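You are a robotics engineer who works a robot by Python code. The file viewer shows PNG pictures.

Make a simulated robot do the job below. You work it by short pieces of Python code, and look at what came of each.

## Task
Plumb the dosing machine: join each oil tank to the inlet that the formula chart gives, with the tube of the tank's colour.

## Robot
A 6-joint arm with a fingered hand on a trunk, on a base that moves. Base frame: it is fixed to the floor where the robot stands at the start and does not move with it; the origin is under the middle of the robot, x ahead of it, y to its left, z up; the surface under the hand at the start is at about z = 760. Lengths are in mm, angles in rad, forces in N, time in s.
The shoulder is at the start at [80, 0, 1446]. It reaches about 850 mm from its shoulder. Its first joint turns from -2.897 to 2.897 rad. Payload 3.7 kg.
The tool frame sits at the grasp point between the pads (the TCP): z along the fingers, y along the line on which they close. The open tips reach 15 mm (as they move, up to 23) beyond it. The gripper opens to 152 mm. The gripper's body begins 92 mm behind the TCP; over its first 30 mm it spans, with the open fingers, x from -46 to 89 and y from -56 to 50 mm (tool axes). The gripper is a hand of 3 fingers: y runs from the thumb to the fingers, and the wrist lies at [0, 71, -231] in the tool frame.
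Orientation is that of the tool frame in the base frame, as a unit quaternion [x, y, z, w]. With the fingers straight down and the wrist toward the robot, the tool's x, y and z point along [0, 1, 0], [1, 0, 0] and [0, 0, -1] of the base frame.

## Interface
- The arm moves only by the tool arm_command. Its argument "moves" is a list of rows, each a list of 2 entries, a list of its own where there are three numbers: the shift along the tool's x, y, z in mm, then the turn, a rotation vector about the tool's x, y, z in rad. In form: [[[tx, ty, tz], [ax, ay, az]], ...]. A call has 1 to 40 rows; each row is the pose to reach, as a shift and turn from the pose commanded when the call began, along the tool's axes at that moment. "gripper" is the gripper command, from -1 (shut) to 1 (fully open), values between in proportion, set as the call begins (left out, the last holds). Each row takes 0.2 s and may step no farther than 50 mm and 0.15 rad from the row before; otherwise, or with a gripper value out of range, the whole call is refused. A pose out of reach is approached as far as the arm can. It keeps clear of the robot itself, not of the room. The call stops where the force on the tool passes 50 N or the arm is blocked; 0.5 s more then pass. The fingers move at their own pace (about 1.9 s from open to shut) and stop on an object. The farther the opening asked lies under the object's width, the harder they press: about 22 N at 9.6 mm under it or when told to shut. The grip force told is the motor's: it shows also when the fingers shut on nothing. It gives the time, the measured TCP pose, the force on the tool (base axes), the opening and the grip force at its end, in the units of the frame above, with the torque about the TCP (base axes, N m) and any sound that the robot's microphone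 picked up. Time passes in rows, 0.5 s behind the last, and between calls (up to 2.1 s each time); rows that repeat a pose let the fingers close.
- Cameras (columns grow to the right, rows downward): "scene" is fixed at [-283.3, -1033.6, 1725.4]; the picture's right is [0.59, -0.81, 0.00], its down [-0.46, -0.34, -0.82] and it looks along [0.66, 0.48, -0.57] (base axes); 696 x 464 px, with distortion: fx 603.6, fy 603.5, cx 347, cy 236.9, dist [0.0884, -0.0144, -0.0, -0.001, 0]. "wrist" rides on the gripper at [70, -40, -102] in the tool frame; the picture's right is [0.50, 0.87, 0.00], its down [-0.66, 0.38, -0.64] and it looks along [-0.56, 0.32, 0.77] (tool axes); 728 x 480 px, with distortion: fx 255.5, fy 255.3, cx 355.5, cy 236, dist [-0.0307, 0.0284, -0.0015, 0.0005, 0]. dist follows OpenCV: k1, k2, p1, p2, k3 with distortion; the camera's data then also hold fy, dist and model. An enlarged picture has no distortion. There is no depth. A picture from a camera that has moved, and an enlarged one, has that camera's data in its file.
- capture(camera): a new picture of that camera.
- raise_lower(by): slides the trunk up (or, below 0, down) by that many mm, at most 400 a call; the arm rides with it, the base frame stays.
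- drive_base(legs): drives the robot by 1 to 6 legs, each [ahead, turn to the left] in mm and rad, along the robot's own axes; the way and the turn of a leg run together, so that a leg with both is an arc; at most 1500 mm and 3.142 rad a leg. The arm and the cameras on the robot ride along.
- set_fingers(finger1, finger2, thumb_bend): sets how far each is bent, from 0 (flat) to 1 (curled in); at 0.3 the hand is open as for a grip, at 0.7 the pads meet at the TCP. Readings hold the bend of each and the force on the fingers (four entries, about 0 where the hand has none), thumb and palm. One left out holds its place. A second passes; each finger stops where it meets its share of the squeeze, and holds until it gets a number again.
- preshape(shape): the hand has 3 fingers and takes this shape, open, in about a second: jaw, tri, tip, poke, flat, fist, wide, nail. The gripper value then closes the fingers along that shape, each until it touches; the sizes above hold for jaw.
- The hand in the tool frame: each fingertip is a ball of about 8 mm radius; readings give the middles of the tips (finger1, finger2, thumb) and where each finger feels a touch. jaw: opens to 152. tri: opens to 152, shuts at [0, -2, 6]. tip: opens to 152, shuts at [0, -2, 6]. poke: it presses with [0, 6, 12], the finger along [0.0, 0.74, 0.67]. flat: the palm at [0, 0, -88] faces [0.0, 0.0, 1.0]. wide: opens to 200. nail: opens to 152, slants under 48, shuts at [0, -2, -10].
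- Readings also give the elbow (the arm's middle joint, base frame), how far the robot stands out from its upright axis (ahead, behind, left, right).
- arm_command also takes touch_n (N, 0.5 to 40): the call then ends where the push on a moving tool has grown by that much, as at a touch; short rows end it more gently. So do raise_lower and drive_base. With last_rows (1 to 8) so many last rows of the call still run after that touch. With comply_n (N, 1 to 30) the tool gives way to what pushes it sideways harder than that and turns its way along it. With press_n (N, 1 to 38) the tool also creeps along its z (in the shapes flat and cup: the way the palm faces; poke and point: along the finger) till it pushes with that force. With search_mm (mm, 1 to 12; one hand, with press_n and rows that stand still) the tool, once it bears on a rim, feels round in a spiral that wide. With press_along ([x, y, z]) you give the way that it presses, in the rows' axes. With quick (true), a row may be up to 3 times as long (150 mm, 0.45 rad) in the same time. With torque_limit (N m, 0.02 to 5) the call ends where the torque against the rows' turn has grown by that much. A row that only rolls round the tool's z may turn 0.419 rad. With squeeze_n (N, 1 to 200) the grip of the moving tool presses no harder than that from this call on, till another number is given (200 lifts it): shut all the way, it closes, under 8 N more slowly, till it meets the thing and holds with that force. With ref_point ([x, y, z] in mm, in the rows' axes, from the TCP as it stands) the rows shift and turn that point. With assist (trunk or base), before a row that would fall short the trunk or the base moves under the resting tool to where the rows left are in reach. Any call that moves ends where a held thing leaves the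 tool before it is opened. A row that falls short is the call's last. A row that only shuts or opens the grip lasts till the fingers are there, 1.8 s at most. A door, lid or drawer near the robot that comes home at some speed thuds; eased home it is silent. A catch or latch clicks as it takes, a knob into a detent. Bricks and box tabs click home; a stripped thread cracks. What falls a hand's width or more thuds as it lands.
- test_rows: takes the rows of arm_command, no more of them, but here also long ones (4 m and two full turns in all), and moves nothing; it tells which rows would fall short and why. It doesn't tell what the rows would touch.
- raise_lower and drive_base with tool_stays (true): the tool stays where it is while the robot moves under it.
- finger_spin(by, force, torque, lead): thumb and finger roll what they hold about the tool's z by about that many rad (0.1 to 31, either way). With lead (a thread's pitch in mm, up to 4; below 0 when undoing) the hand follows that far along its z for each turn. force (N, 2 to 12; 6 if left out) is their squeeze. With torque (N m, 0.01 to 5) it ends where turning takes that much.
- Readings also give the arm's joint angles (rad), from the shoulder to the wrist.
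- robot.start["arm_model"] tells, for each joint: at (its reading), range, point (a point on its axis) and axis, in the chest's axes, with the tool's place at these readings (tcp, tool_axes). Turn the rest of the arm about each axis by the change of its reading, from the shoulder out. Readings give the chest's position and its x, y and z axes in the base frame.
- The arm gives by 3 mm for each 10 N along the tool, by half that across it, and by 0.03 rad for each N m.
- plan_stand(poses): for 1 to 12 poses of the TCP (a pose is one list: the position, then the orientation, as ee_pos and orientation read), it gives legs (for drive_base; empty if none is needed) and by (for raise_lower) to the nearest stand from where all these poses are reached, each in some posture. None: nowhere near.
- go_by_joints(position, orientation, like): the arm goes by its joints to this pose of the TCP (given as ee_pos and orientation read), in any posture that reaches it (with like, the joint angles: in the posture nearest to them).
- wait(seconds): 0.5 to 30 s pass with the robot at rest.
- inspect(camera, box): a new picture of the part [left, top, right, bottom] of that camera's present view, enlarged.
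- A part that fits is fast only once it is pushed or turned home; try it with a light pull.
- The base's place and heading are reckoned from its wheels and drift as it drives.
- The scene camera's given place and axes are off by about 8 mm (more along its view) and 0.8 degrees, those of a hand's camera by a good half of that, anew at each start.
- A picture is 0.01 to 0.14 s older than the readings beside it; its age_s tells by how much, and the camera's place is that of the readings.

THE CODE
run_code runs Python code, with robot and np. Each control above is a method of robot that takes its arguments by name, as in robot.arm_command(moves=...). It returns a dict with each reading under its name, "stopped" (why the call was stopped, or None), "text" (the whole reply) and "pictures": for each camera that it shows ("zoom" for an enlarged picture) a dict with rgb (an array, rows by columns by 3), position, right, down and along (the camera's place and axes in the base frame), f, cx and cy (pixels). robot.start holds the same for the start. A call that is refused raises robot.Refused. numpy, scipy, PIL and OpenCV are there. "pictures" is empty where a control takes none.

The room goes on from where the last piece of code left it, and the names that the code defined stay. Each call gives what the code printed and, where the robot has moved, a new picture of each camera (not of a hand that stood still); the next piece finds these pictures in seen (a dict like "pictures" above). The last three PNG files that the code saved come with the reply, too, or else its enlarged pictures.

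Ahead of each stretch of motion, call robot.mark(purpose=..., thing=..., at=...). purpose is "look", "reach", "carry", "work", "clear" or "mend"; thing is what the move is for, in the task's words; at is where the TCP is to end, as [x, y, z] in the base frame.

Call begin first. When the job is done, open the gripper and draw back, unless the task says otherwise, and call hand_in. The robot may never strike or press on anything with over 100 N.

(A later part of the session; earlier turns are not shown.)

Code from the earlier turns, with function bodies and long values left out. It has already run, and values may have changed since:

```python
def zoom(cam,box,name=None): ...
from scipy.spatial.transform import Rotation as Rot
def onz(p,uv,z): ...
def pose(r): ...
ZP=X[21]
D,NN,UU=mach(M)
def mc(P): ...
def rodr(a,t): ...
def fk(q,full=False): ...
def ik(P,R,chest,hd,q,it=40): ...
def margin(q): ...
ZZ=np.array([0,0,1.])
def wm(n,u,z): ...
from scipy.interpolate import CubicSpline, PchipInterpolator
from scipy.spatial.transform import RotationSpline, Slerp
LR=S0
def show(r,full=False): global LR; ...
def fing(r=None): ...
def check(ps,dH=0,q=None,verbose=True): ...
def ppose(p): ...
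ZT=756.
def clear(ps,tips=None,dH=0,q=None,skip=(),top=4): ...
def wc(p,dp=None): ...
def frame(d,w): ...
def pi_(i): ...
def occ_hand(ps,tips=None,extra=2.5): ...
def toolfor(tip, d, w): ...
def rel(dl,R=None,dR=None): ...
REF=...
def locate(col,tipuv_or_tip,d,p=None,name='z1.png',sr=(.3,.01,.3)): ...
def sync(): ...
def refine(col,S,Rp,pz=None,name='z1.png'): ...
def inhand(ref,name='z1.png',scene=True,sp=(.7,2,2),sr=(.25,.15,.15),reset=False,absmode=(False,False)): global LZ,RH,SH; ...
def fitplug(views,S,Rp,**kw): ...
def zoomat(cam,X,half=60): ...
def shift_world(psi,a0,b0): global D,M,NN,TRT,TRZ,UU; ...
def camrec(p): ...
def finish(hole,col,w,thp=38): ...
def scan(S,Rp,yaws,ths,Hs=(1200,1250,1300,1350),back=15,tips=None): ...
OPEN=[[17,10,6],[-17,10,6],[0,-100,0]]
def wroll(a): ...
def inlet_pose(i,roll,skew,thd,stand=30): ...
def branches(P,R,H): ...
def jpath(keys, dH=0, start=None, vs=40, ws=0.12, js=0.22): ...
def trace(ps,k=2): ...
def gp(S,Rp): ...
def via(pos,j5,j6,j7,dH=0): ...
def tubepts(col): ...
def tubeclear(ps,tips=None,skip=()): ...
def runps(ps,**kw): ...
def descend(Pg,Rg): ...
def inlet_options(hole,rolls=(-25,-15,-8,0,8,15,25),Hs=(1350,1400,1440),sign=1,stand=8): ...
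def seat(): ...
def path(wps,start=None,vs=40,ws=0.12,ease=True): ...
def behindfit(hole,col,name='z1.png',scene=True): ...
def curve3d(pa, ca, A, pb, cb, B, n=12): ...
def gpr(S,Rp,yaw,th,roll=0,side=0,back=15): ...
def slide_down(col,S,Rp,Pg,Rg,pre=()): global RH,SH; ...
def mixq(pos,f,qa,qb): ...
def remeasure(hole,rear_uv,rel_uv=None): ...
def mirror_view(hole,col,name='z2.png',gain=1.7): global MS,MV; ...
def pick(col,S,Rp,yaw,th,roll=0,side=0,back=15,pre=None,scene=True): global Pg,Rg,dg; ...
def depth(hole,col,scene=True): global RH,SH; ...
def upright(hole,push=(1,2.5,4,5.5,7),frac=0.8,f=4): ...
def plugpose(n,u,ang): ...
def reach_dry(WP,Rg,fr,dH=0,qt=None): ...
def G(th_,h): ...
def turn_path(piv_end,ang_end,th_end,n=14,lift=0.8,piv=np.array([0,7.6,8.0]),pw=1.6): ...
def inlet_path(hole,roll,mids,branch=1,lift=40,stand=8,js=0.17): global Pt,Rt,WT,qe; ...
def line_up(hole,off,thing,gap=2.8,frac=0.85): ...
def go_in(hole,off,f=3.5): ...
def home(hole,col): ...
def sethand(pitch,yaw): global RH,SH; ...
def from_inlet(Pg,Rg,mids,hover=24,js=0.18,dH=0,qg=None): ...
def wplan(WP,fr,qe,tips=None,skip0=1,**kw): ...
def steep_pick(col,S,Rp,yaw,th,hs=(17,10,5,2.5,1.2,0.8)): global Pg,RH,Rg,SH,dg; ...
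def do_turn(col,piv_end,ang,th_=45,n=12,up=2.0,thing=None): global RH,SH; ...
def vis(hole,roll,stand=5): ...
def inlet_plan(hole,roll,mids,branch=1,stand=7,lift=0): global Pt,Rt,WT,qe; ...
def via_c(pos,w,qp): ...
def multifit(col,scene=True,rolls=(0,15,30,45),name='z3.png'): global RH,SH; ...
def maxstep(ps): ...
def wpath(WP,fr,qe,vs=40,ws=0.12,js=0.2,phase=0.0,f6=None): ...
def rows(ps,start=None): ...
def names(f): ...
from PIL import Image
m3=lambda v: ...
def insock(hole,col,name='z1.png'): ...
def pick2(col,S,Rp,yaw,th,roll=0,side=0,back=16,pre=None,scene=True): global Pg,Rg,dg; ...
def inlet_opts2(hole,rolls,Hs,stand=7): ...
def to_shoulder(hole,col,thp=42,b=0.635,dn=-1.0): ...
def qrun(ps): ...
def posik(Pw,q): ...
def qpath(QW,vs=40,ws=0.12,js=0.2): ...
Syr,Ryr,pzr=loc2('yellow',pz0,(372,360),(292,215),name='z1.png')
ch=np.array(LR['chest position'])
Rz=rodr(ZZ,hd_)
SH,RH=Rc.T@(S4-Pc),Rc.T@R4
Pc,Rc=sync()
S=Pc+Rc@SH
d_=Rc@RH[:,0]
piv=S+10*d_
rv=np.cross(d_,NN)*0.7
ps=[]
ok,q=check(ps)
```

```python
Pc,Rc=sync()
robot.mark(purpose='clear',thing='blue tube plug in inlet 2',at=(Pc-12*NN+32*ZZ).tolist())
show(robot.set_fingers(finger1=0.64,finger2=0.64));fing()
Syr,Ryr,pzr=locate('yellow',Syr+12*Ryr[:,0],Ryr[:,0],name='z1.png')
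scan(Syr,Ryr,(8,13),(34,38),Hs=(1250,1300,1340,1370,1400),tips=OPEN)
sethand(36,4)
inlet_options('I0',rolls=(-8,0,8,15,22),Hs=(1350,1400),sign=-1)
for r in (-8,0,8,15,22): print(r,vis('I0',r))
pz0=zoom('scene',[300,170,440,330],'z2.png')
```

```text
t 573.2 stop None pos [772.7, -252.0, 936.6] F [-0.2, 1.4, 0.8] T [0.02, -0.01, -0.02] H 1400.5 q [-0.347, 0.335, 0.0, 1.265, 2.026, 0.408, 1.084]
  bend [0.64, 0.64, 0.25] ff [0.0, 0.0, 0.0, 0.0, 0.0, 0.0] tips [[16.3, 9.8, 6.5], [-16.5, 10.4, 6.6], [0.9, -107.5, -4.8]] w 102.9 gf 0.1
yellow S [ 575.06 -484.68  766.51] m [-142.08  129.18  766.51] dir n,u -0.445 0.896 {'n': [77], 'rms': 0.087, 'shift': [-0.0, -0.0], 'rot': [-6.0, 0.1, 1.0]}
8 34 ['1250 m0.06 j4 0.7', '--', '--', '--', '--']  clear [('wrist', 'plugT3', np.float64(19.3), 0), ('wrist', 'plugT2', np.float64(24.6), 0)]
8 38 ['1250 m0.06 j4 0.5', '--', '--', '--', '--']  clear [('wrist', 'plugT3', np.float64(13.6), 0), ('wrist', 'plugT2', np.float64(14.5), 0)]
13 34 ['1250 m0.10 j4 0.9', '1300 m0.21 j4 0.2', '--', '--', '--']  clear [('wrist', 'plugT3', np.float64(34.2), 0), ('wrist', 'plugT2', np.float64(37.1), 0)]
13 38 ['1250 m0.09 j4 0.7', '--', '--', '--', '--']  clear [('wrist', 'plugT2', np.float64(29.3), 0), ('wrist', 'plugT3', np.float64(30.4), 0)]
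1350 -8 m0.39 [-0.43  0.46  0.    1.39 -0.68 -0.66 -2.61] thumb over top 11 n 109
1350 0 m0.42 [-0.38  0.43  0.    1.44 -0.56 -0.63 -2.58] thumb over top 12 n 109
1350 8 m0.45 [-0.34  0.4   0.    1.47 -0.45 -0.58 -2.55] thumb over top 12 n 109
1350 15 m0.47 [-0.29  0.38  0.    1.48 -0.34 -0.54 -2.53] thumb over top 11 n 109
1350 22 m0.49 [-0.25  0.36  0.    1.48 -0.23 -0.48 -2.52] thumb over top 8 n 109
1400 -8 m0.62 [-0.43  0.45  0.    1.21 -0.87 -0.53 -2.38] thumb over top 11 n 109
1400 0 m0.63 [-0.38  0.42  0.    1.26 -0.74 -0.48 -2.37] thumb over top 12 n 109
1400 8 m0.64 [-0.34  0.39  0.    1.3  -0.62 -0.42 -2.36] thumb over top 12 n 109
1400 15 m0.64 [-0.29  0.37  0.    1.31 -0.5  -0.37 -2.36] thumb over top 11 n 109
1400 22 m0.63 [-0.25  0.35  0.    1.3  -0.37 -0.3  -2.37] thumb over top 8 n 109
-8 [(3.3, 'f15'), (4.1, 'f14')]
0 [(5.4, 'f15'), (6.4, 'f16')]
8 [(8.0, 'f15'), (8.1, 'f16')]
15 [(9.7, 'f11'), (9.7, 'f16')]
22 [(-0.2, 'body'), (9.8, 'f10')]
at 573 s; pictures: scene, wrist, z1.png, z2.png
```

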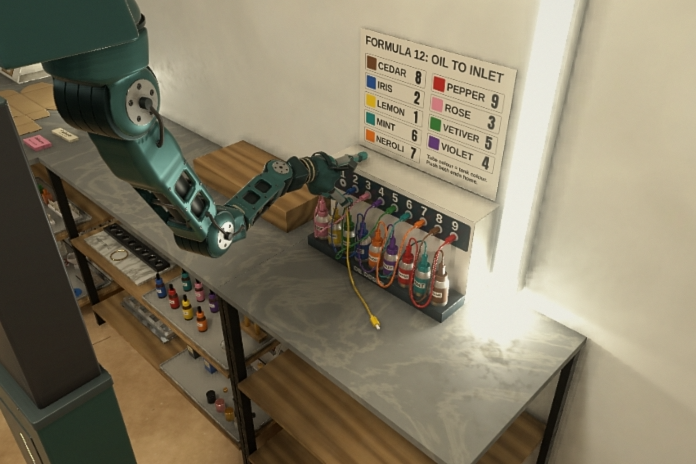

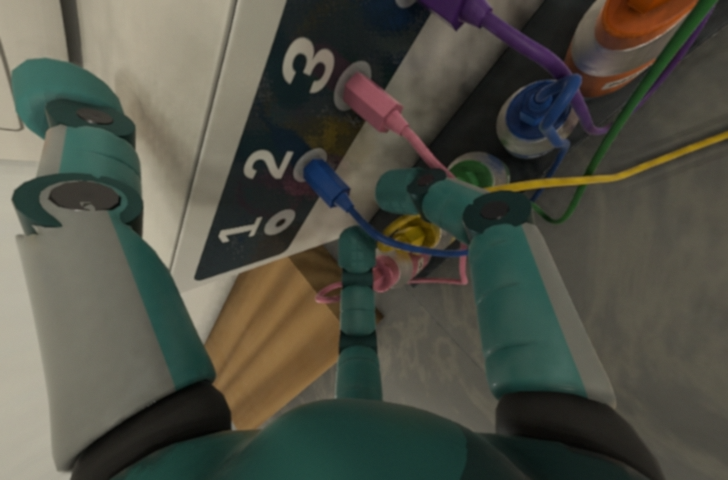

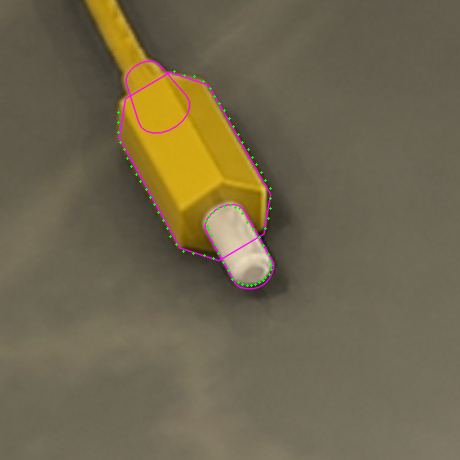

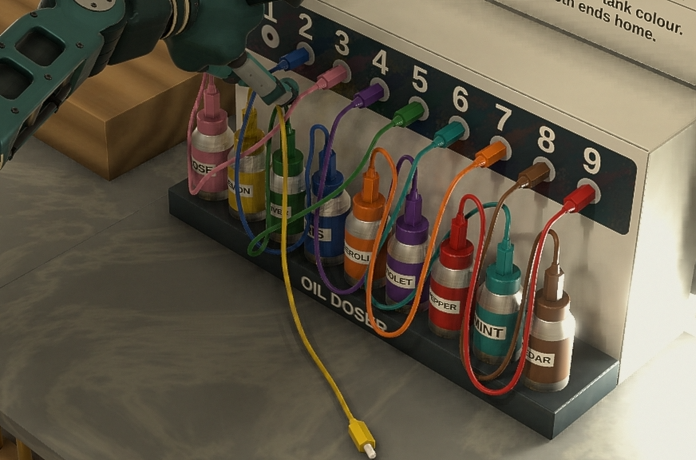

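```python
for yaw in (11,14):
  for th in (34,37,40):
    for roll in (-4,0,4):
        o=[]
        for H in (1220,1245,1265,1280):
            Pg,Rg,dg=gpr(Syr,Ryr,yaw,th,roll,0,16)
            qs=[[q for q in branches(Pg+[0,0,z],Rg,H) if q[5]<0] for z in (-4,22)]
            o.append('--' if not all(qs) else '%d m%.2f/%.2f j4 %.2f'%(H,margin(qs[0][0]),margin(qs[1][0]),qs[0][0][3]))
        print(yaw,th,roll,o)
```

```text
11 34 -4 ['1220 m0.04/0.01 j4 0.88', '1245 m0.08/0.04 j4 0.72', '1265 m0.13/0.07 j4 0.53', '--']
11 34 0 ['1220 m0.04/0.01 j4 0.96', '1245 m0.08/0.04 j4 0.83', '1265 m0.12/0.07 j4 0.68', '1280 m0.16/0.09 j4 0.52']
11 34 4 ['1220 m0.04/0.01 j4 1.05', '1245 m0.07/0.04 j4 0.93', '1265 m0.10/0.06 j4 0.80', '1280 m0.14/0.08 j4 0.69']
11 37 -4 ['1220 m0.04/0.01 j4 0.79', '1245 m0.08/0.04 j4 0.60', '--', '--']
11 37 0 ['1220 m0.03/0.01 j4 0.88', '1245 m0.07/0.03 j4 0.72', '1265 m0.12/0.06 j4 0.53', '--']
11 37 4 ['1220 m0.03/0.01 j4 0.97', '1245 m0.06/0.03 j4 0.83', '1265 m0.10/0.05 j4 0.68', '1280 m0.14/0.08 j4 0.52']
11 40 -4 ['1220 m0.03/0.00 j4 0.69', '1245 m0.10/0.03 j4 0.40', '--', '--']
11 40 0 ['1220 m0.03/0.00 j4 0.79', '1245 m0.07/0.03 j4 0.59', '--', '--']
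11 40 4 ['1220 m0.02/-0.00 j4 0.88', '1245 m0.05/0.02 j4 0.71', '1265 m0.10/0.04 j4 0.51', '--']
14 34 -4 ['1220 m0.07/0.04 j4 0.95', '1245 m0.11/0.07 j4 0.81', '1265 m0.15/0.10 j4 0.66', '1280 m0.19/0.12 j4 0.50']
14 34 0 ['1220 m0.07/0.05 j4 1.03', '1245 m0.11/0.07 j4 0.91', '1265 m0.14/0.10 j4 0.78', '1280 m0.17/0.12 j4 0.66']
14 34 4 ['1220 m0.07/0.05 j4 1.11', '1245 m0.10/0.07 j4 1.00', '1265 m0.13/0.10 j4 0.89', '1280 m0.16/0.12 j4 0.78']
14 37 -4 ['1220 m0.07/0.04 j4 0.88', '1245 m0.10/0.07 j4 0.72', '1265 m0.15/0.09 j4 0.52', '--']
14 37 0 ['1220 m0.07/0.04 j4 0.96', '1245 m0.10/0.07 j4 0.82', '1265 m0.13/0.09 j4 0.67', '1280 m0.17/0.11 j4 0.49']
14 37 4 ['1220 m0.07/0.04 j4 1.04', '1245 m0.09/0.06 j4 0.91', '1265 m0.12/0.09 j4 0.79', '1280 m0.15/0.11 j4 0.66']
14 40 -4 ['1220 m0.06/0.04 j4 0.80', '1245 m0.10/0.06 j4 0.60', '--', '--']
14 40 0 ['1220 m0.06/0.04 j4 0.88', '1245 m0.09/0.06 j4 0.71', '1265 m0.13/0.08 j4 0.50', '--']
14 40 4 ['1220 m0.05/0.04 j4 0.96', '1245 m0.08/0.05 j4 0.82', '1265 m0.11/0.07 j4 0.66', '1280 m0.15/0.09 j4 0.47']
at 573 s; pictures: none, as the robot has not moved
```

```python
def qpath2(QW,vs=40,ws=0.13,js=0.2):
    QW=np.array(QW);FF=[fk(q) for q in QW]
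    t=np.r_[0,np.cumsum([max(np.linalg.norm(FF[i+1][0]-FF[i][0])/vs,Rot.from_matrix(FF[i+1][1]@FF[i][1].T).magnitude()/ws,0.5) for i in range(len(QW)-1)])]
    Q=PchipInterpolator(t,QW)(np.linspace(0,t[-1],260));FF=[fk(q) for q in Q];pp=np.array([a for a,_ in FF]);rr=Rot.from_matrix(np.array([b for _,b in FF]))
    dl=np.linalg.norm(np.diff(pp,axis=0),axis=1);L=np.cumsum(dl);v=np.minimum(vs,np.minimum(6+0.5*(L[-1]-L),16+0.8*L))
    c=np.r_[0,np.cumsum(np.maximum.reduce([dl/v,(rr[1:]*rr[:-1].inv()).magnitude()/ws,np.abs(np.diff(Q,axis=0)).max(1)/js])+1e-9)]
    z=np.where(Q[1:,5]*Q[:-1,5]<0)[0];kn=[0,c[-1]]
    if len(z): i=z[0];kn=[0,c[i]+(c[i+1]-c[i])*Q[i,5]/(Q[i,5]-Q[i+1,5]),c[-1]]   # one row lies right on the straight wrist
    cs=np.concatenate([np.linspace(a,b,int(np.ceil(b-a))+1)[1:] for a,b in zip(kn,kn[1:])])
    qs=PchipInterpolator(c,Q)(cs);return [(ch+Rz@fk(q)[0],Rz@fk(q)[1]) for q in qs],qs
Pg,Rg,dg=gpr(Syr,Ryr,14,37,0,0,16)
P,R=sync();ch=np.array(LR['chest position']);Hc=ch[2];hd_=LR['robot x, y, heading'][2];Rz=rodr(ZZ,hd_)
Pe=Pg+[0,0,22+Hc-1265]
qb=[q for q in branches(Pe,Rg,Hc) if q[5]<0][0];qb,_=ik(Pe,Rg,ch,hd_,qb)
q00,_=ik(P,R,ch,hd_,np.array(LR['joint angles']));qa,_=ik(P-12*NN+32*ZZ,R,ch,hd_,q00);print(q00,qa,qb)
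QW=[q00,qa]
for (n_,u_,h_),w in [((-75,-125,228),(1.85,-0.2,1.0)),((-130,-75,212),(0.95,-1.1,0.55)),((-145,20,185),(-0.15,-1.55,-0.3))]:
    q=np.array([-0.2,0.05,0,1.7,*w]);q,e=posik(wm(n_,u_,ZT+h_),q);print(q,round(e,2));QW.append(q)
QW.append(qb)
ps,qs=qpath2(QW);trace(ps,2);print(len(ps),min(margin(q) for q in qs));clear(ps[2:],tips=OPEN);print(maxstep(ps));print(qs[:,5].round(2))
```

```text
[-0.35  0.34  0.    1.25  2.01  0.41  1.11] [-0.36  0.3   0.    1.44  2.25  0.49  0.84] [-0.15  0.62  0.    0.83 -1.29 -1.91 -1.36]
[-0.21 -0.06  0.    1.72  1.85 -0.2   1.  ] 0.0
[ 0.06 -0.17  0.    1.92  0.95 -1.1   0.55] 0.0
[ 0.03 -0.1   0.    2.04 -0.15 -1.55 -0.3 ] 0.0
[[12, -133, 195], [-18, -120, 224], [-53, -120, 225], [-78, -126, 234], [-91, -122, 244], [-102, -112, 243], [-112, -99, 236], [-120, -87, 227], [-127, -78, 216], [-133, -71, 207], [-136, -61, 200], [-137, -49, 196], [-138, -34, 194], [-139, -16, 191], [-142, 4, 188], [-147, 28, 183], [-148, 51, 169], [-146, 71, 150], [-144, 88, 135], [-141, 101, 128], [-139, 110, 131], [-137, 116, 147], [-135, 117, 171], [-135, 117, 177]]
46 0.0924478631599559
  clear [('f16', 'plugI2', np.float64(48.2), 0), ('f26', 'plugI1', np.float64(48.9), 0), ('f16', 'plugI1', np.float64(52.4), 0), ('f15', 'plugI2', np.float64(53.0), 0)]
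(0.12772040664513415, np.float64(27.244941713825767))
[ 0.47  0.45  0.3   0.15 -0.   -0.15 -0.26 -0.37 -0.47 -0.56 -0.65 -0.73 -0.8  -0.87 -0.94 -1.   -1.06 -1.11 -1.16 -1.2  -1.24 -1.28 -1.31 -1.35 -1.38 -1.41
 -1.44 -1.47 -1.51 -1.54 -1.57 -1.6  -1.64 -1.67 -1.69 -1.72 -1.75 -1.77 -1.79 -1.82 -1.84 -1.86 -1.88 -1.9  -1.91 -1.91]
at 573 s; pictures: none, as the robot has not moved
```

```python
hs=np.array([p[2]-ZT for p,_ in ps]);N=len(ps)
hd2=hs.copy();hd2[26:]=np.linspace(hs[26],hs[-1],N-26)
ps2=[(p+[0,0,h2-h1],r) for (p,r),h1,h2 in zip(ps,hs,hd2)]
def qfollow(pp,q):
    o=[]
    for p,r in pp: q,ok=ik(p,r,ch,hd_,q);o.append(q)
    return np.array(o)
Q2=qfollow(ps2[26:],qs[26]);print(Q2[:,5].round(2),Q2[:,3].round(2))
for f_ in (0.5,):
    pp=[(p+[0,0,f_*(h2-h1)],r) for (p,r),h1,h2 in zip(ps,hs,hd2)];Q2=qfollow(pp[26:],qs[26]);print(f_,Q2[:,5].round(2))
```

```text
[-1.44 -1.48 -1.51 -1.55 -1.59 -1.64 -1.7  -1.76 -1.81 -1.85 -1.88 -1.9  -1.92 -1.93 -1.93 -1.93 -1.93 -1.92 -1.92 -1.91] [2.02 2.03 2.04 2.05 2.05 2.04 2.03 2.   1.96 1.9  1.84 1.76 1.68 1.58 1.47 1.35 1.21 1.05 0.92 0.83]
0.5 [-1.44 -1.48 -1.51 -1.54 -1.58 -1.62 -1.67 -1.71 -1.75 -1.78 -1.81 -1.84 -1.86 -1.87 -1.89 -1.9  -1.9  -1.91 -1.91 -1.91]
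at 573 s; pictures: none, as the robot has not moved
```

```python
A_,B_=ps2[:22],ps2[22:]
tx=robot.test_rows(moves=rows(ps2[:40]))['text'].split('\n')[0];print(tx);assert tx.startswith('every')
robot.mark(purpose='reach',thing='yellow tube free plug',at=Pg.tolist())
runps(A_)
assert np.linalg.norm(np.array(LR['ee_pos'])-A_[-1][0])<8
tx=robot.test_rows(moves=rows(B_,start=A_[-1]))['text'].split('\n')[0];print(tx);assert tx.startswith('every')
show(robot.arm_command(moves=rows(B_,start=A_[-1])))
P,R=sync();print(P-Pe)
Syr2,Ryr2,pzr=locate('yellow',Syr+12*Ryr[:,0],Ryr[:,0],name='z1.png')
```

```text
every row is in reach
t 577.9 stop None pos [609.3, -306.2, 959.1] F [-0.5, 0.1, 0.1] T [0.01, 0.04, -0.01] H 1400.5 q [0.068, -0.159, 0.0, 1.979, 0.6, -1.286, 0.297]
every row is in reach
t 583.2 stop None pos [583.7, -475.3, 938.2] F [-0.5, -0.5, -0.2] T [0.04, 0.01, 0.02] H 1400.5 q [-0.15, 0.613, 0.0, 0.859, -1.295, -1.913, -1.379]
[ 1.1  -1.13  1.67]
yellow S [ 575.17 -484.68  766.51] m [-141.97  129.16  766.51] dir n,u -0.446 0.895 {'n': [79], 'rms': 0.092, 'shift': [-0.0, 0.0], 'rot': [-5.3, 0.2, -0.1]}
at 583 s; pictures: scene, wrist, z1.png
```

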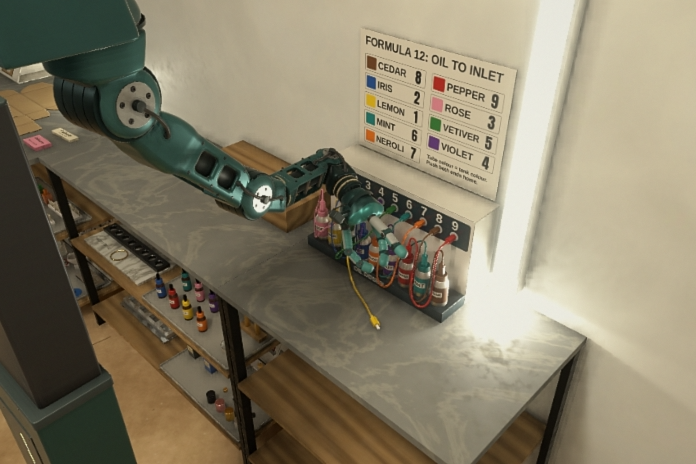

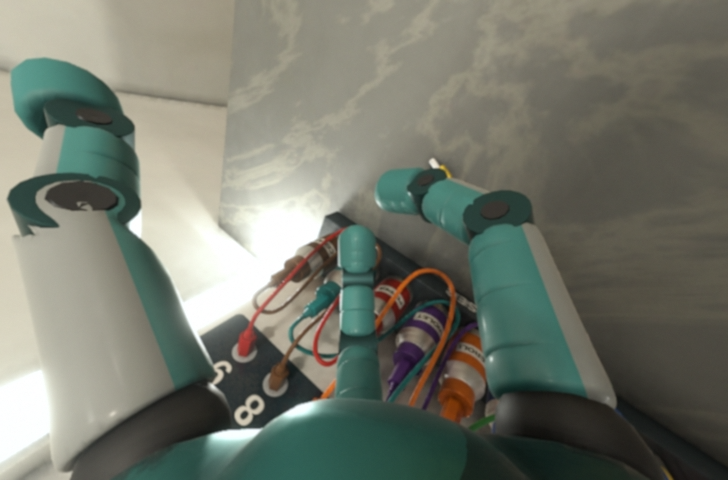

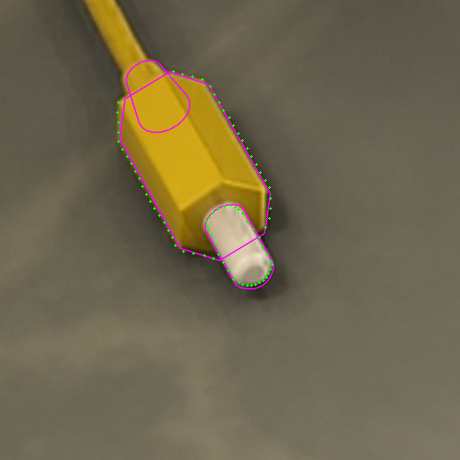

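```python
dz=round(Pg[2]+23-P[2]);print(dz);clear([(P+[0,0,dz],R)],dH=dz,top=4)
show(robot.raise_lower(by=dz));fing()
Syr2,Ryr2,pzr=locate('yellow',Syr+12*Ryr[:,0],Ryr[:,0],name='z2.png')
S2,R2=refine('yellow',Syr2,Ryr2,None,name='z1.png');print(mc(S2),R2[:,0]@NN)
```

```text
-136
  clear [('f26', 'bench', np.float64(24.0), 0), ('f16', 'bench', np.float64(24.2), 0), ('f25', 'bench', np.float64(25.2), 0), ('f15', 'bench', np.float64(25.3), 0)]
t 585.4 stop None pos [584.4, -477.1, 804.7] F [0.7, 0.1, -0.3] T [0.0, 0.01, 0.0] H 1263.9 q [-0.15, 0.614, 0.0, 0.859, -1.295, -1.913, -1.379]
  bend [0.64, 0.64, 0.26] ff [0.0, 0.0, 0.1, 0.1, 0.0, 0.1] tips [[16.3, 9.8, 6.5], [-16.5, 10.4, 6.6], [0.2, -106.9, -6.1]] w 103.5 gf 0.1
yellow S [ 575.21 -484.76  766.51] m [-141.91  129.24  766.51] dir n,u -0.45 0.893 {'n': [75], 'rms': 0.094, 'shift': [-0.0, 0.0], 'rot': [-3.4, 0.0, -0.3]}
refined by [ 0.06  1.68 -0.05] {'n': [42], 'rms': 0.055, 'shift': [-0.0, 0.0], 'rot': [0.1, 0.0, 0.6]}
[-142.1   127.58  766.46] -0.4405106098963205
at 585 s; pictures: scene, wrist, z2.png, z1.png
```

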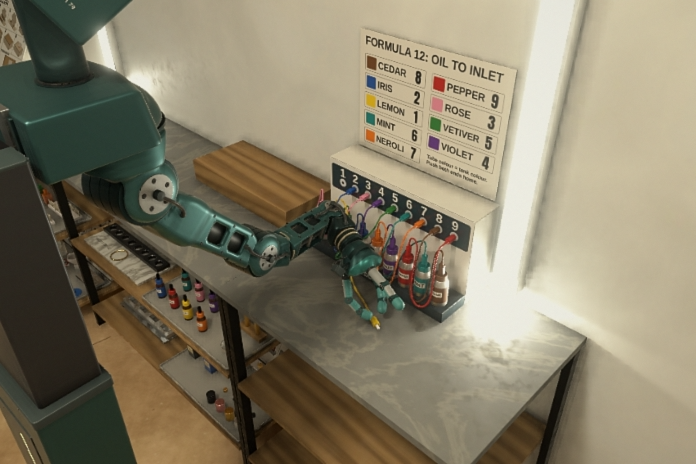

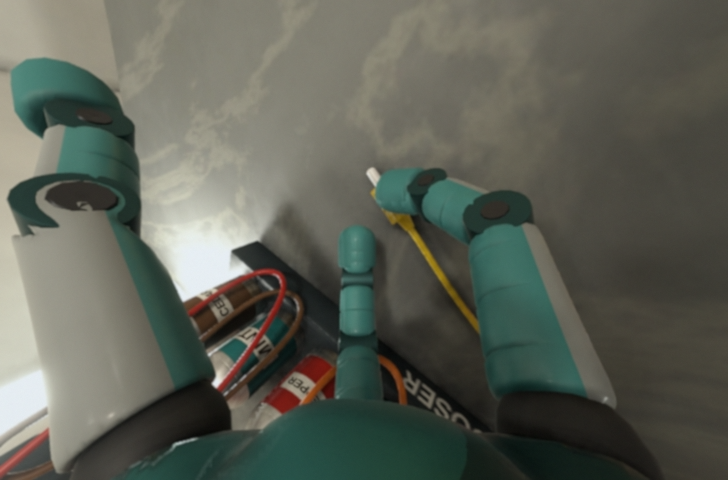

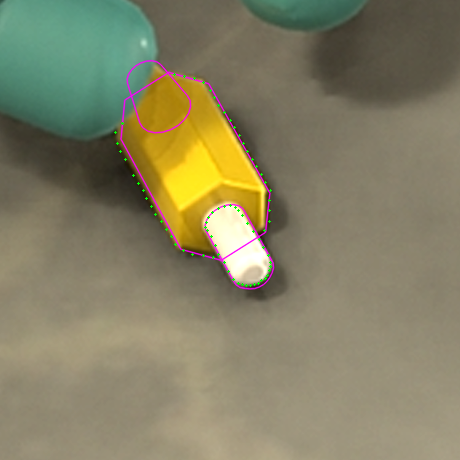

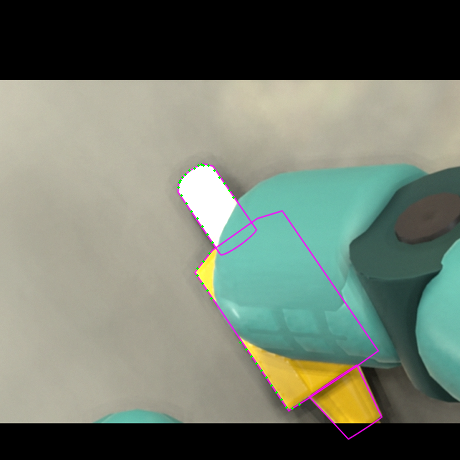

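```python
Pg,Rg,dg=gpr(S2,R2,13.5,37,0,0,17)
slide_down('yellow',S2,R2,Pg,Rg,pre=[Pg+[0,0,8]])
mid=SH-15*RH[:,0];ff=LR['finger forces']
if abs(mid[0])<3.5 and LR['ee_pos'][2]-Pg[2]<2.5:
    t1,t2=ff[0]>0.45,ff[1]>0.45
    kw={'finger1':0.662} if (t1 and ff[0]>1.6*ff[1]) else {'finger2':0.662} if (t2 and ff[1]>1.6*ff[0]) else {'finger1':0.662,'finger2':0.662}
    print(kw);show(robot.set_fingers(**kw));fing()
    b=LR['finger bends'] if 'finger bends' in LR else None
    print([k for k in LR.keys()])
```

```text
rows 8 ok True margin 0.10 maxstep 0.07 min|j6| 1.87 elbow z 1010 end [-0.16  0.68  0.    0.62 -1.23 -1.87 -1.2 ]
t 587.8 stop stopped in row 8: the force on the tool changed by as much as was asked; the commanded pose now lies on the row's line, as far along as the tool got pos [584.1, -470.4, 781.0] F [0.2, 0.0, 1.3] T [-0.01, -0.04, 0.0] H 1263.9 q [-0.157, 0.66, 0.0, 0.682, -1.243, -1.888, -1.248]
  > touch: [-, [-13.3, 13.0, 16.8], -]
  z over plan 1.1 [0.1, 1.2, 0.0, 0.1, 0.0, 0.0]
between fingers: mid [ 1.5   7.12 10.74] dir [ 0.22 -0.77  0.59] {'n': [61], 'rms': 0.058, 'shift': [0.0, -0.0], 'rot': [3.1, 0.2, 0.8]}
{'finger2': 0.662}
t 589.1 stop None pos [583.9, -470.2, 781.1] F [-0.1, -0.2, 0.3] T [0.0, 0.04, 0.01] H 1263.9 q [-0.157, 0.66, 0.0, 0.682, -1.243, -1.89, -1.248]
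  > touch: [[12.7, 12.8, 16.0], -, -]
  bend [0.64, 0.65, 0.26] ff [1.1, 0.0, 0.1, 0.1, 0.0, 0.1] tips [[15.8, 7.9, 6.7], [-14.9, 8.1, 6.2], [0.2, -106.9, -6.1]] w 103.0 gf 0.5
['stopped', 'text', 'clock', 'ee_pos', 'orientation', 'wrist_force', 'mean force', 'torque', 'width', 'gripper_force', 'shape', 'bend', 'finger forces', 'fingertips', 'touch', 'joint angles', 'elbow', 'trunk travel left (down, up)', 'robot x, y, heading', 'stands out', 'chest position', 'chest axes', 'pictures']
at 589 s; pictures: scene, wrist, z2.png
```

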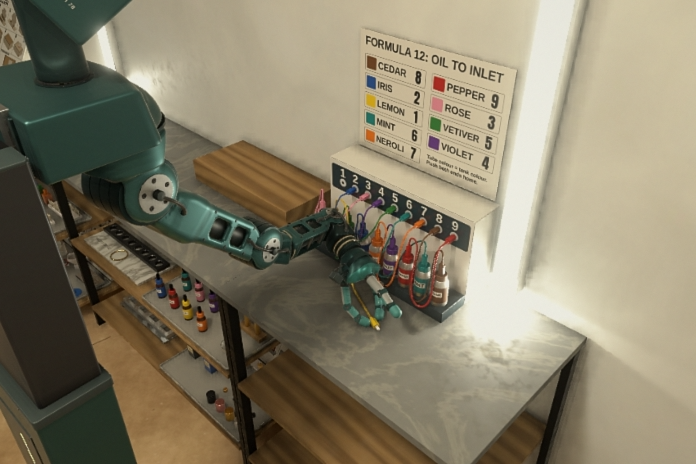

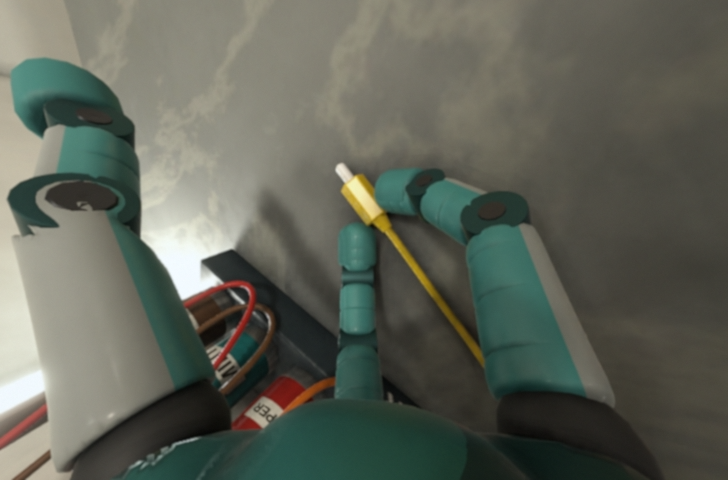

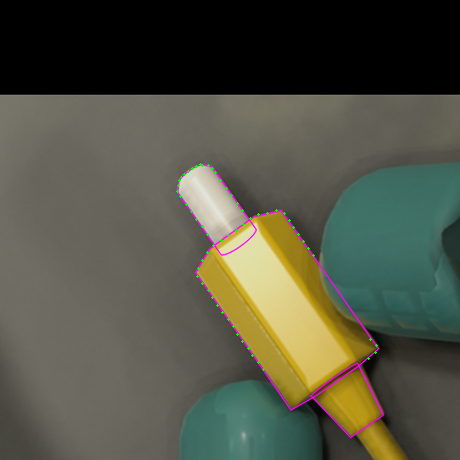

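```python
show(robot.set_fingers(finger1=0.658));fing()
show(robot.set_fingers(finger1=0.8,finger2=0.8));fing()
inhand(REF['yellow'],name='z3.png',scene=True);seat()
```

```text
t 590.0 stop None pos [584.0, -470.6, 780.5] F [0.2, 0.1, 0.1] T [0.01, -0.04, 0.03] H 1263.9 q [-0.157, 0.66, 0.0, 0.681, -1.243, -1.888, -1.246]
  bend [0.65, 0.66, 0.26] ff [0.2, 0.2, 0.0, 0.0, 0.0, 0.0] tips [[15.2, 9.2, 6.6], [-14.1, 8.1, 5.9], [0.2, -106.9, -6.1]] w 102.2 gf 0.1
t 590.9 stop None pos [584.0, -470.6, 780.5] F [0.7, 0.1, 0.7] T [-0.02, 0.0, -0.02] H 1263.9 q [-0.157, 0.66, 0.0, 0.681, -1.243, -1.888, -1.246]
  > touch: [[7.1, 8.0, 9.1], [-3.5, 7.9, 8.7], -]
  bend [0.68, 0.7, 0.26] ff [9.3, 9.7, 0.0, 0.0, 0.0, 0.0] tips [[11.7, 7.1, 3.3], [-8.3, 4.5, 3.6], [0.2, -106.9, -6.1]] w 99.5 gf 9.6
inhand mid [ 3.16  3.66 11.83] tip [  6.2  -18.46  27.01] pitch 34.5 yaw 6.5 {'n': [52, 55], 'rms': 0.077, 'shift': [0.0, -0.0, -0.88, -1.94], 'rot': [0.6, -3.0, 6.2]}
pinch 21.6 behind the shoulder, 5.7 off the axis
at 591 s; pictures: scene, wrist, z3.png
```

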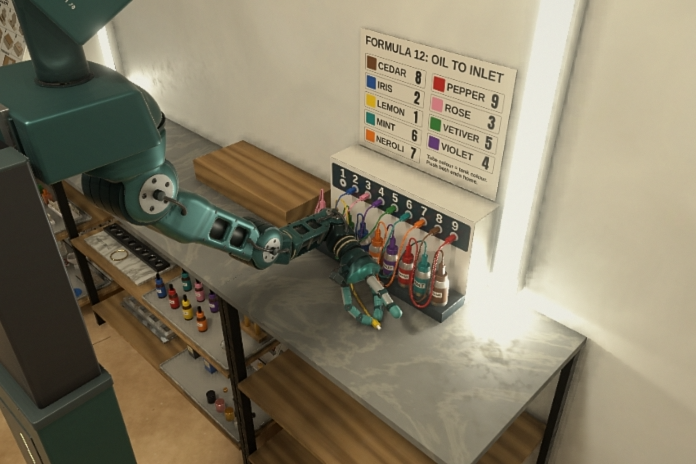

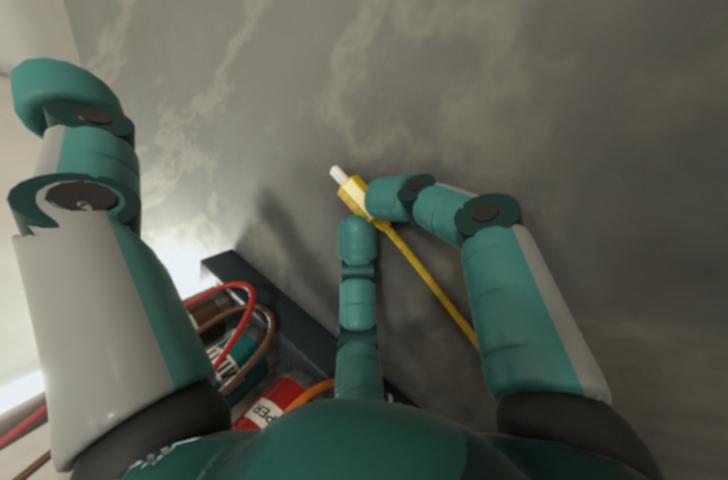

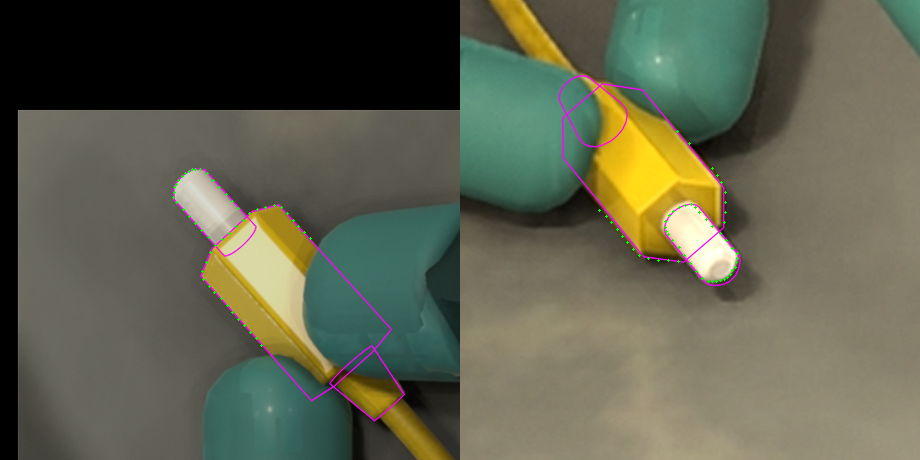

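```python
Pc,Rc=pose(LR);d_=Rc@RH[:,0]*[1,1,0]
robot.mark(purpose='mend',thing='yellow tube free plug',at=(Pc-2*ZZ+2.5*d_).tolist())
show(robot.set_fingers(finger1=0.662,finger2=0.662));fing()
Pc,Rc=sync()
show(robot.arm_command(moves=rel([-0.8*ZZ+2.5*d_,-1.8*ZZ+3*d_,-2.8*ZZ+3*d_]),touch_n=2.0));fing()
LZ=zoom('wrist',[315,150,445,270],'z1.png');e=zoomat('scene',Pc+Rc@SH,58);Image.fromarray(e['rgb']).save('z2.png')
```

```text
t 592.2 stop None pos [584.0, -470.5, 780.7] F [-0.3, -0.3, 0.9] T [0.02, -0.03, -0.02] H 1264.0 q [-0.157, 0.66, 0.0, 0.681, -1.243, -1.888, -1.246]
  > touch: [[6.8, 10.0, 9.5], -, -]
  bend [0.66, 0.66, 0.26] ff [0.4, 0.3, 0.0, 0.0, 0.0, 0.0] tips [[14.3, 8.4, 5.9], [-14.7, 7.6, 6.1], [0.2, -106.9, -6.1]] w 101.1 gf 0.2
t 593.3 stop stopped in row 3: the force on the tool changed by as much as was asked; the commanded pose now lies on the row's line, as far along as the tool got pos [582.3, -470.3, 779.4] F [0.2, -0.7, 1.0] T [-0.01, 0.01, 0.0] H 1263.9 q [-0.161, 0.649, 0.0, 0.702, -1.244, -1.894, -1.253]
  > touch: [[7.9, 9.8, 9.1], [-7.1, 9.8, 9.0], -]
  bend [0.66, 0.67, 0.26] ff [0.6, 0.8, 0.0, 0.1, 0.0, 0.0] tips [[15.2, 9.1, 4.7], [-12.7, 8.2, 5.6], [0.2, -106.9, -6.1]] w 101.5 gf 0.9
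at 593 s; pictures: scene, wrist, z1.png, z2.png
```

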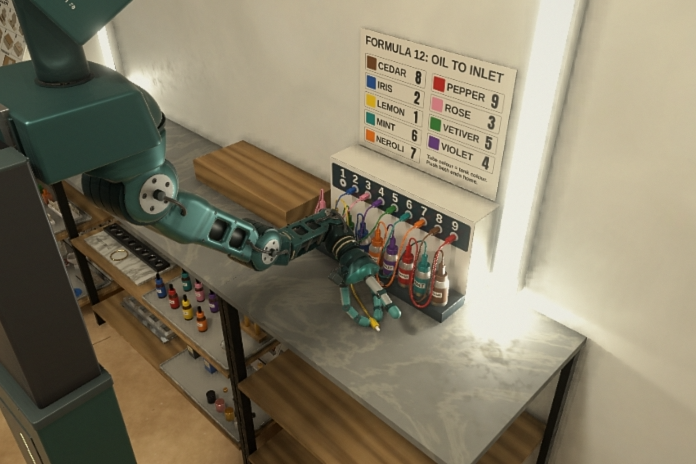

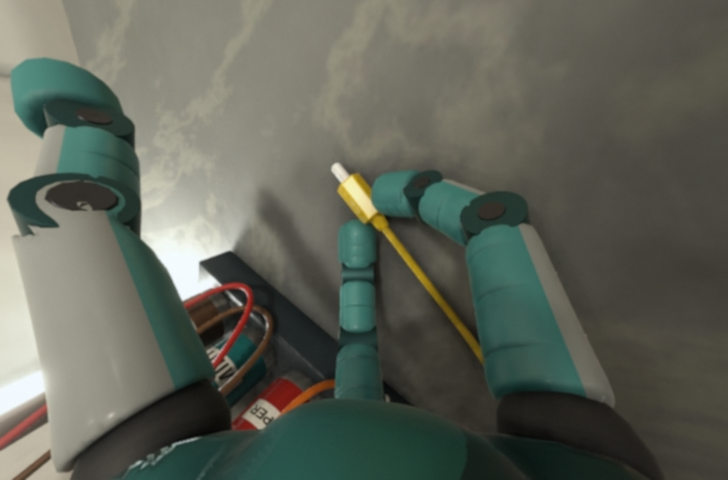

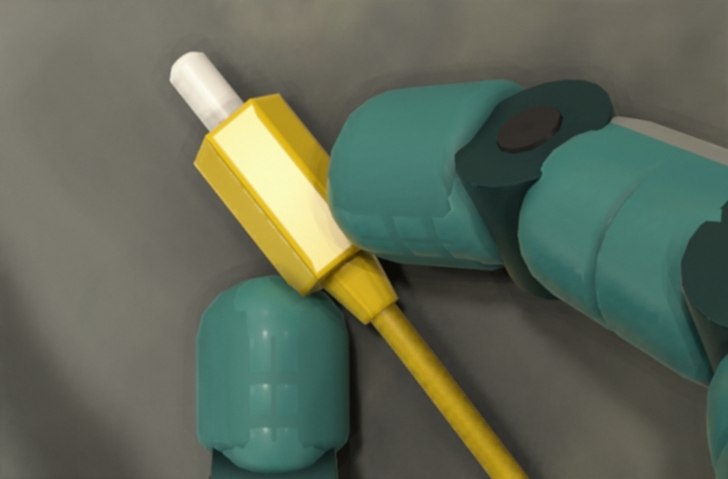

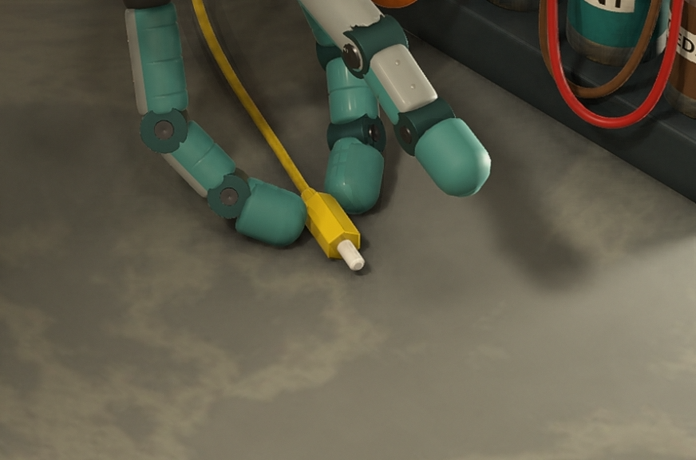

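```python
Pc,Rc=ppose(LZ);cw_=wc(LZ)
a=onz(cw_,(185,62),ZP);b=onz(cw_,(385,312),ZP);d_=(a-b)/np.linalg.norm(a-b);print(np.linalg.norm(a-b),d_@NN)
S4,R4,inf=fitplug([(LZ,cw_)],a-12*d_,frame(d_,ZZ),sp=(3,3,.4),sr=(.15,.02,.1),occ=occ_hand((Pc,Rc),extra=0.5),ref=REF['yellow'],name='z2.png')
SH,RH=Rc.T@(S4-Pc),Rc.T@R4;print('mid',SH-15*RH[:,0],'dir',RH[:,0],pi_(inf))
for t_ in LR['fingertips'][:2]+LR['touch'][:2]:
    X=Pc+Rc@np.array(t_);print('in plug frame',R4.T@(X-S4),'h',X[2]-ZT)
```

```text
44.52955501343126 -0.36769555541829535
mid [ 2.75  3.33 13.44] dir [ 0.16 -0.79  0.59] {'n': [60], 'rms': 0.07, 'shift': [0.0, -0.0], 'rot': [0.0, 0.1, -0.4]}
in plug frame [-22.74 -13.86   3.57] h 10.421418469309288
in plug frame [-25.97  13.88   3.27] h 10.13386438101395
in plug frame [-21.85  -6.34  -0.4 ] h 6.452230481168272
in plug frame [-24.32   8.46  -0.38] h 6.474857632284625
at 593 s; pictures: z2.png
```

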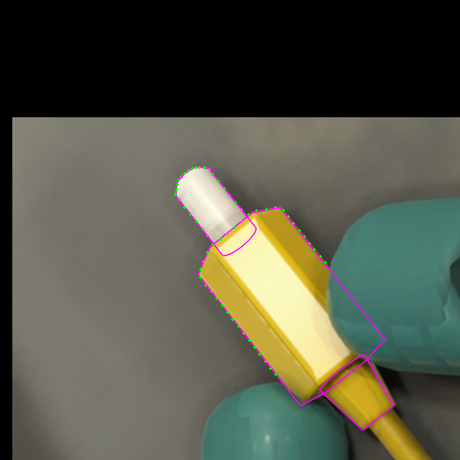

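```python
show(robot.set_fingers(finger1=0.8,finger2=0.8));fing()
inhand(REF['yellow'],name='z3.png',scene=True);seat()
```

```text
t 594.2 stop None pos [580.4, -468.6, 779.2] F [0.5, -0.2, 0.1] T [0.02, -0.01, 0.02] H 1263.9 q [-0.162, 0.644, 0.0, 0.707, -1.244, -1.897, -1.257]
  > touch: [[5.2, 7.9, 8.4], [-6.9, 9.5, 7.0], -]
  bend [0.7, 0.67, 0.26] ff [9.9, 8.3, 0.0, 0.0, 0.0, 0.0] tips [[10.1, 6.2, 3.1], [-11.5, 6.7, 5.1], [0.2, -106.9, -6.1]] w 98.3 gf 8.4
inhand mid [ 1.05  2.03 12.2 ] tip [  3.07 -20.59  26.8 ] pitch 32.9 yaw 4.3 {'n': [57, 60], 'rms': 0.082, 'shift': [0.0, -0.0, -0.1, -0.67], 'rot': [-1.3, -4.1, 4.9]}
pinch 23.2 behind the shoulder, 4.4 off the axis
at 594 s; pictures: scene, wrist, z3.png
```

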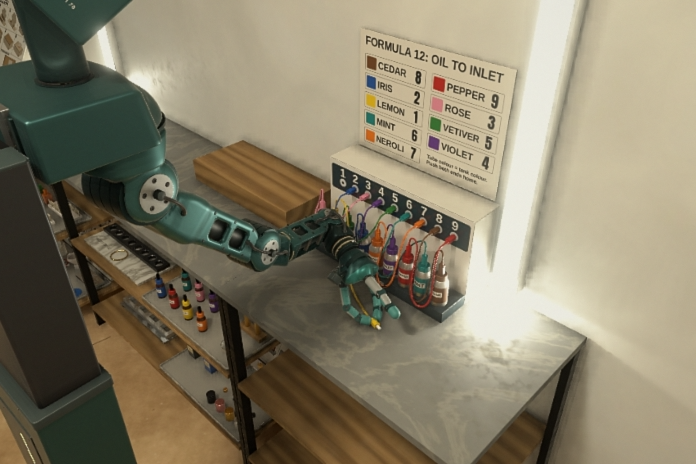

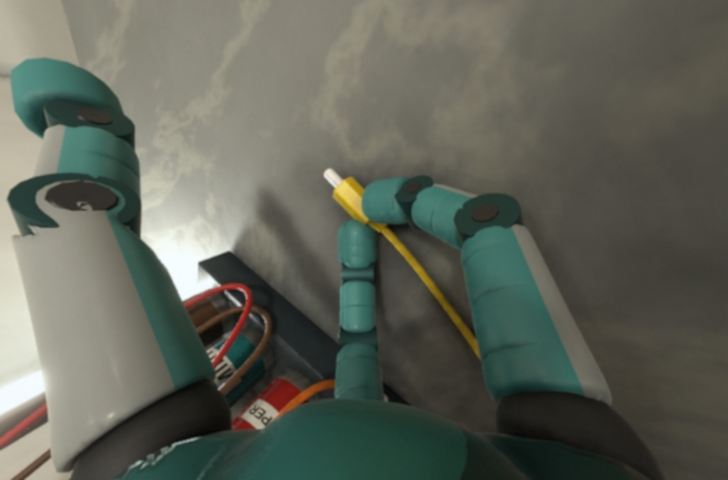

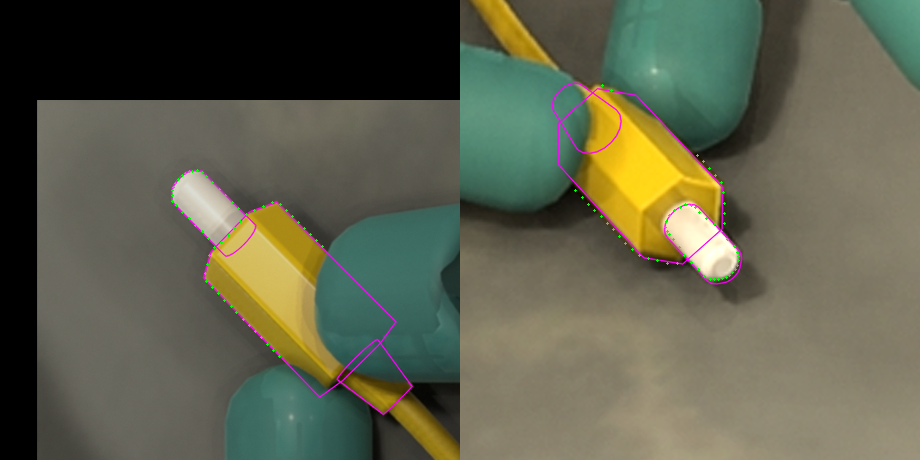

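```python
Pt,Rt=toolfor(D['I0']-7*NN,NN,wroll(6))
robot.mark(purpose='carry',thing='yellow tube free plug to inlet 1',at=Pt.tolist())
show(robot.raise_lower(by=136));fing()
inhand(REF['yellow'],name='z3.png',scene=True);seat()
try:
    ps,c=inlet_plan('I0',6,[(-150,10,185,0.3),(-115,-120,222,0.68)],branch=-1,stand=7)
    print(maxstep(ps),vis('I0',6))
except AssertionError as e: print(e)
```

```text
t 596.5 stop None pos [580.9, -469.7, 915.3] F [-0.2, 0.2, 0.6] T [0.03, 0.03, 0.0] H 1399.7 q [-0.161, 0.644, 0.0, 0.709, -1.244, -1.895, -1.257]
  > touch: [[5.0, 6.9, 7.2], [-7.0, 7.9, 6.8], -]
  bend [0.71, 0.67, 0.26] ff [9.2, 7.7, 0.1, 0.0, 0.0, 0.0] tips [[8.9, 4.8, 1.9], [-11.5, 6.7, 5.1], [0.2, -106.9, -6.1]] w 97.6 gf 8.3
inhand mid [-0.09  1.86 14.13] tip [  0.69 -22.16  26.45] pitch 27.1 yaw 1.7 {'n': [47, 53], 'rms': 0.065, 'shift': [-0.0, 0.0, -1.05, 0.25], 'rot': [-3.8, -5.9, 2.3]}
pinch 23.3 behind the shoulder, 7.7 off the axis
('ends elsewhere', array([-0.34,  1.2 ,  0.  , -0.  , -0.45, -0.63, -2.53]))
at 596 s; pictures: scene, wrist, z3.png
```

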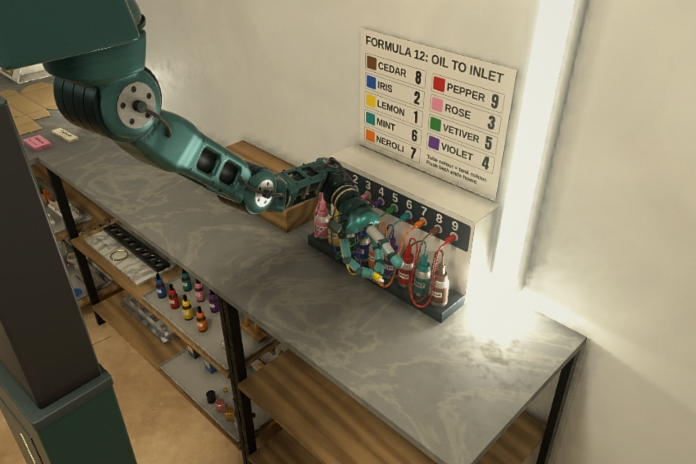

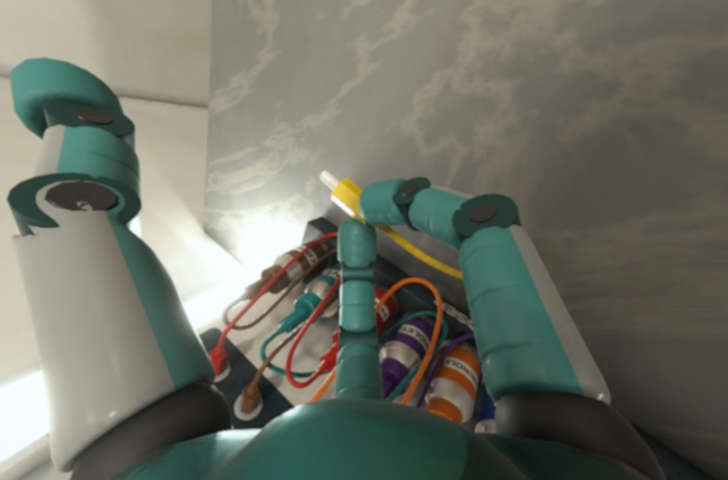

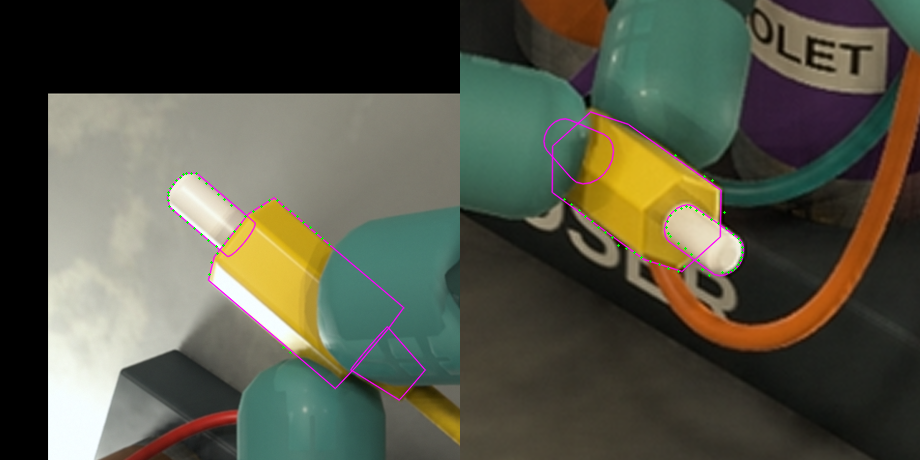

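```python
P,R=sync();ch=np.array(LR['chest position']);Hc=ch[2];hd_=LR['robot x, y, heading'][2];Rz=rodr(ZZ,hd_)
for roll in (0,6,12):
    Pt,Rt=toolfor(D['I0']-8*NN,NN,wroll(roll));qe=[q for q in branches(Pt,Rt,Hc) if q[5]<0][0]
    print(roll,qe,vis('I0',roll),end='');clear([(Pt,Rt),(Pt+14*NN,Rt)],q=qe,top=4)
WT=wroll(4);Pt,Rt=toolfor(D['I0']-8*NN,NN,WT);qe=[q for q in branches(Pt,Rt,Hc) if q[5]<0][0];qe,_=ik(Pt,Rt,ch,hd_,qe)
q00,_=ik(P,R,ch,hd_,np.array(LR['joint angles']))
qc,_=ik(Pt-8*NN+[0,0,4],Rt,ch,hd_,qe);qd,_=ik(Pt-42*NN+[0,0,27],Rt,ch,hd_,qe)
# orientation: yaw about the vertical from the grasp to the inlet, by Cartesian blend
sl=Slerp([0,1],Rot.from_matrix([R,Rt]))
W=[(wm(-150,20,ZT+185),sl(0.3).as_matrix()),(wm(-118,-105,ZT+220),sl(0.68).as_matrix()),(Pt-42*NN+[0,0,27],sl(0.95).as_matrix()),(Pt-8*NN+[0,0,4],Rt),(Pt,Rt)]
ps=path(W,vs=34,ws=0.11);ok,q=check(ps);clear(ps);trace(ps,1)
print(robot.test_rows(moves=rows(ps))['text'].split('\n')[0])
```

```text
0 [-0.38  0.49  0.    1.24 -0.57 -0.66 -2.52] [(8.0, 'f15'), (8.3, 'f13')]  clear [('th6', 'mach', np.float64(-0.4), 0), ('th5', 'mach', np.float64(1.6), 0), ('th4', 'mach', np.float64(6.1), 0), ('f14', 'plugI1', np.float64(7.3), 1)]
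6 [-0.34  0.46  0.    1.28 -0.45 -0.63 -2.53] [(8.4, 'f15'), (8.7, 'f12')]  clear [('th6', 'mach', np.float64(-0.5), 0), ('th5', 'mach', np.float64(1.4), 0), ('f14', 'plugI1', np.float64(5.1), 1), ('th4', 'mach', np.float64(5.8), 0)]
12 [-0.3   0.44  0.    1.3  -0.34 -0.59 -2.55] [(8.3, 'f11'), (9.1, 'f15')]  clear [('th6', 'mach', np.float64(-1.4), 0), ('th5', 'mach', np.float64(0.4), 0), ('f14', 'plugI1', np.float64(3.4), 1), ('th4', 'mach', np.float64(4.7), 0)]
rows 20 ok True margin 0.12 maxstep 0.18 min|j6| 0.64 elbow z 1074 end [-0.36  0.47  0.    1.26 -0.49 -0.64 -2.53]
  clear [('th6', 'mach', np.float64(-0.4), 19), ('th5', 'mach', np.float64(1.6), 19), ('th4', 'mach', np.float64(6.0), 19), ('th3', 'mach', np.float64(13.5), 19)]
[[-140, 98, 159], [-142, 81, 165], [-145, 63, 171], [-147, 45, 177], [-149, 27, 183], [-151, 9, 188], [-150, -10, 195], [-147, -30, 202], [-142, -50, 209], [-135, -70, 215], [-127, -89, 219], [-118, -105, 220], [-104, -123, 220], [-85, -142, 219], [-62, -159, 218], [-38, -172, 217], [-13, -177, 212], [2, -176, 200], [13, -176, 193], [20, -176, 189], [20, -176, 189]]
every row is in reach
at 596 s; pictures: scene, wrist
```

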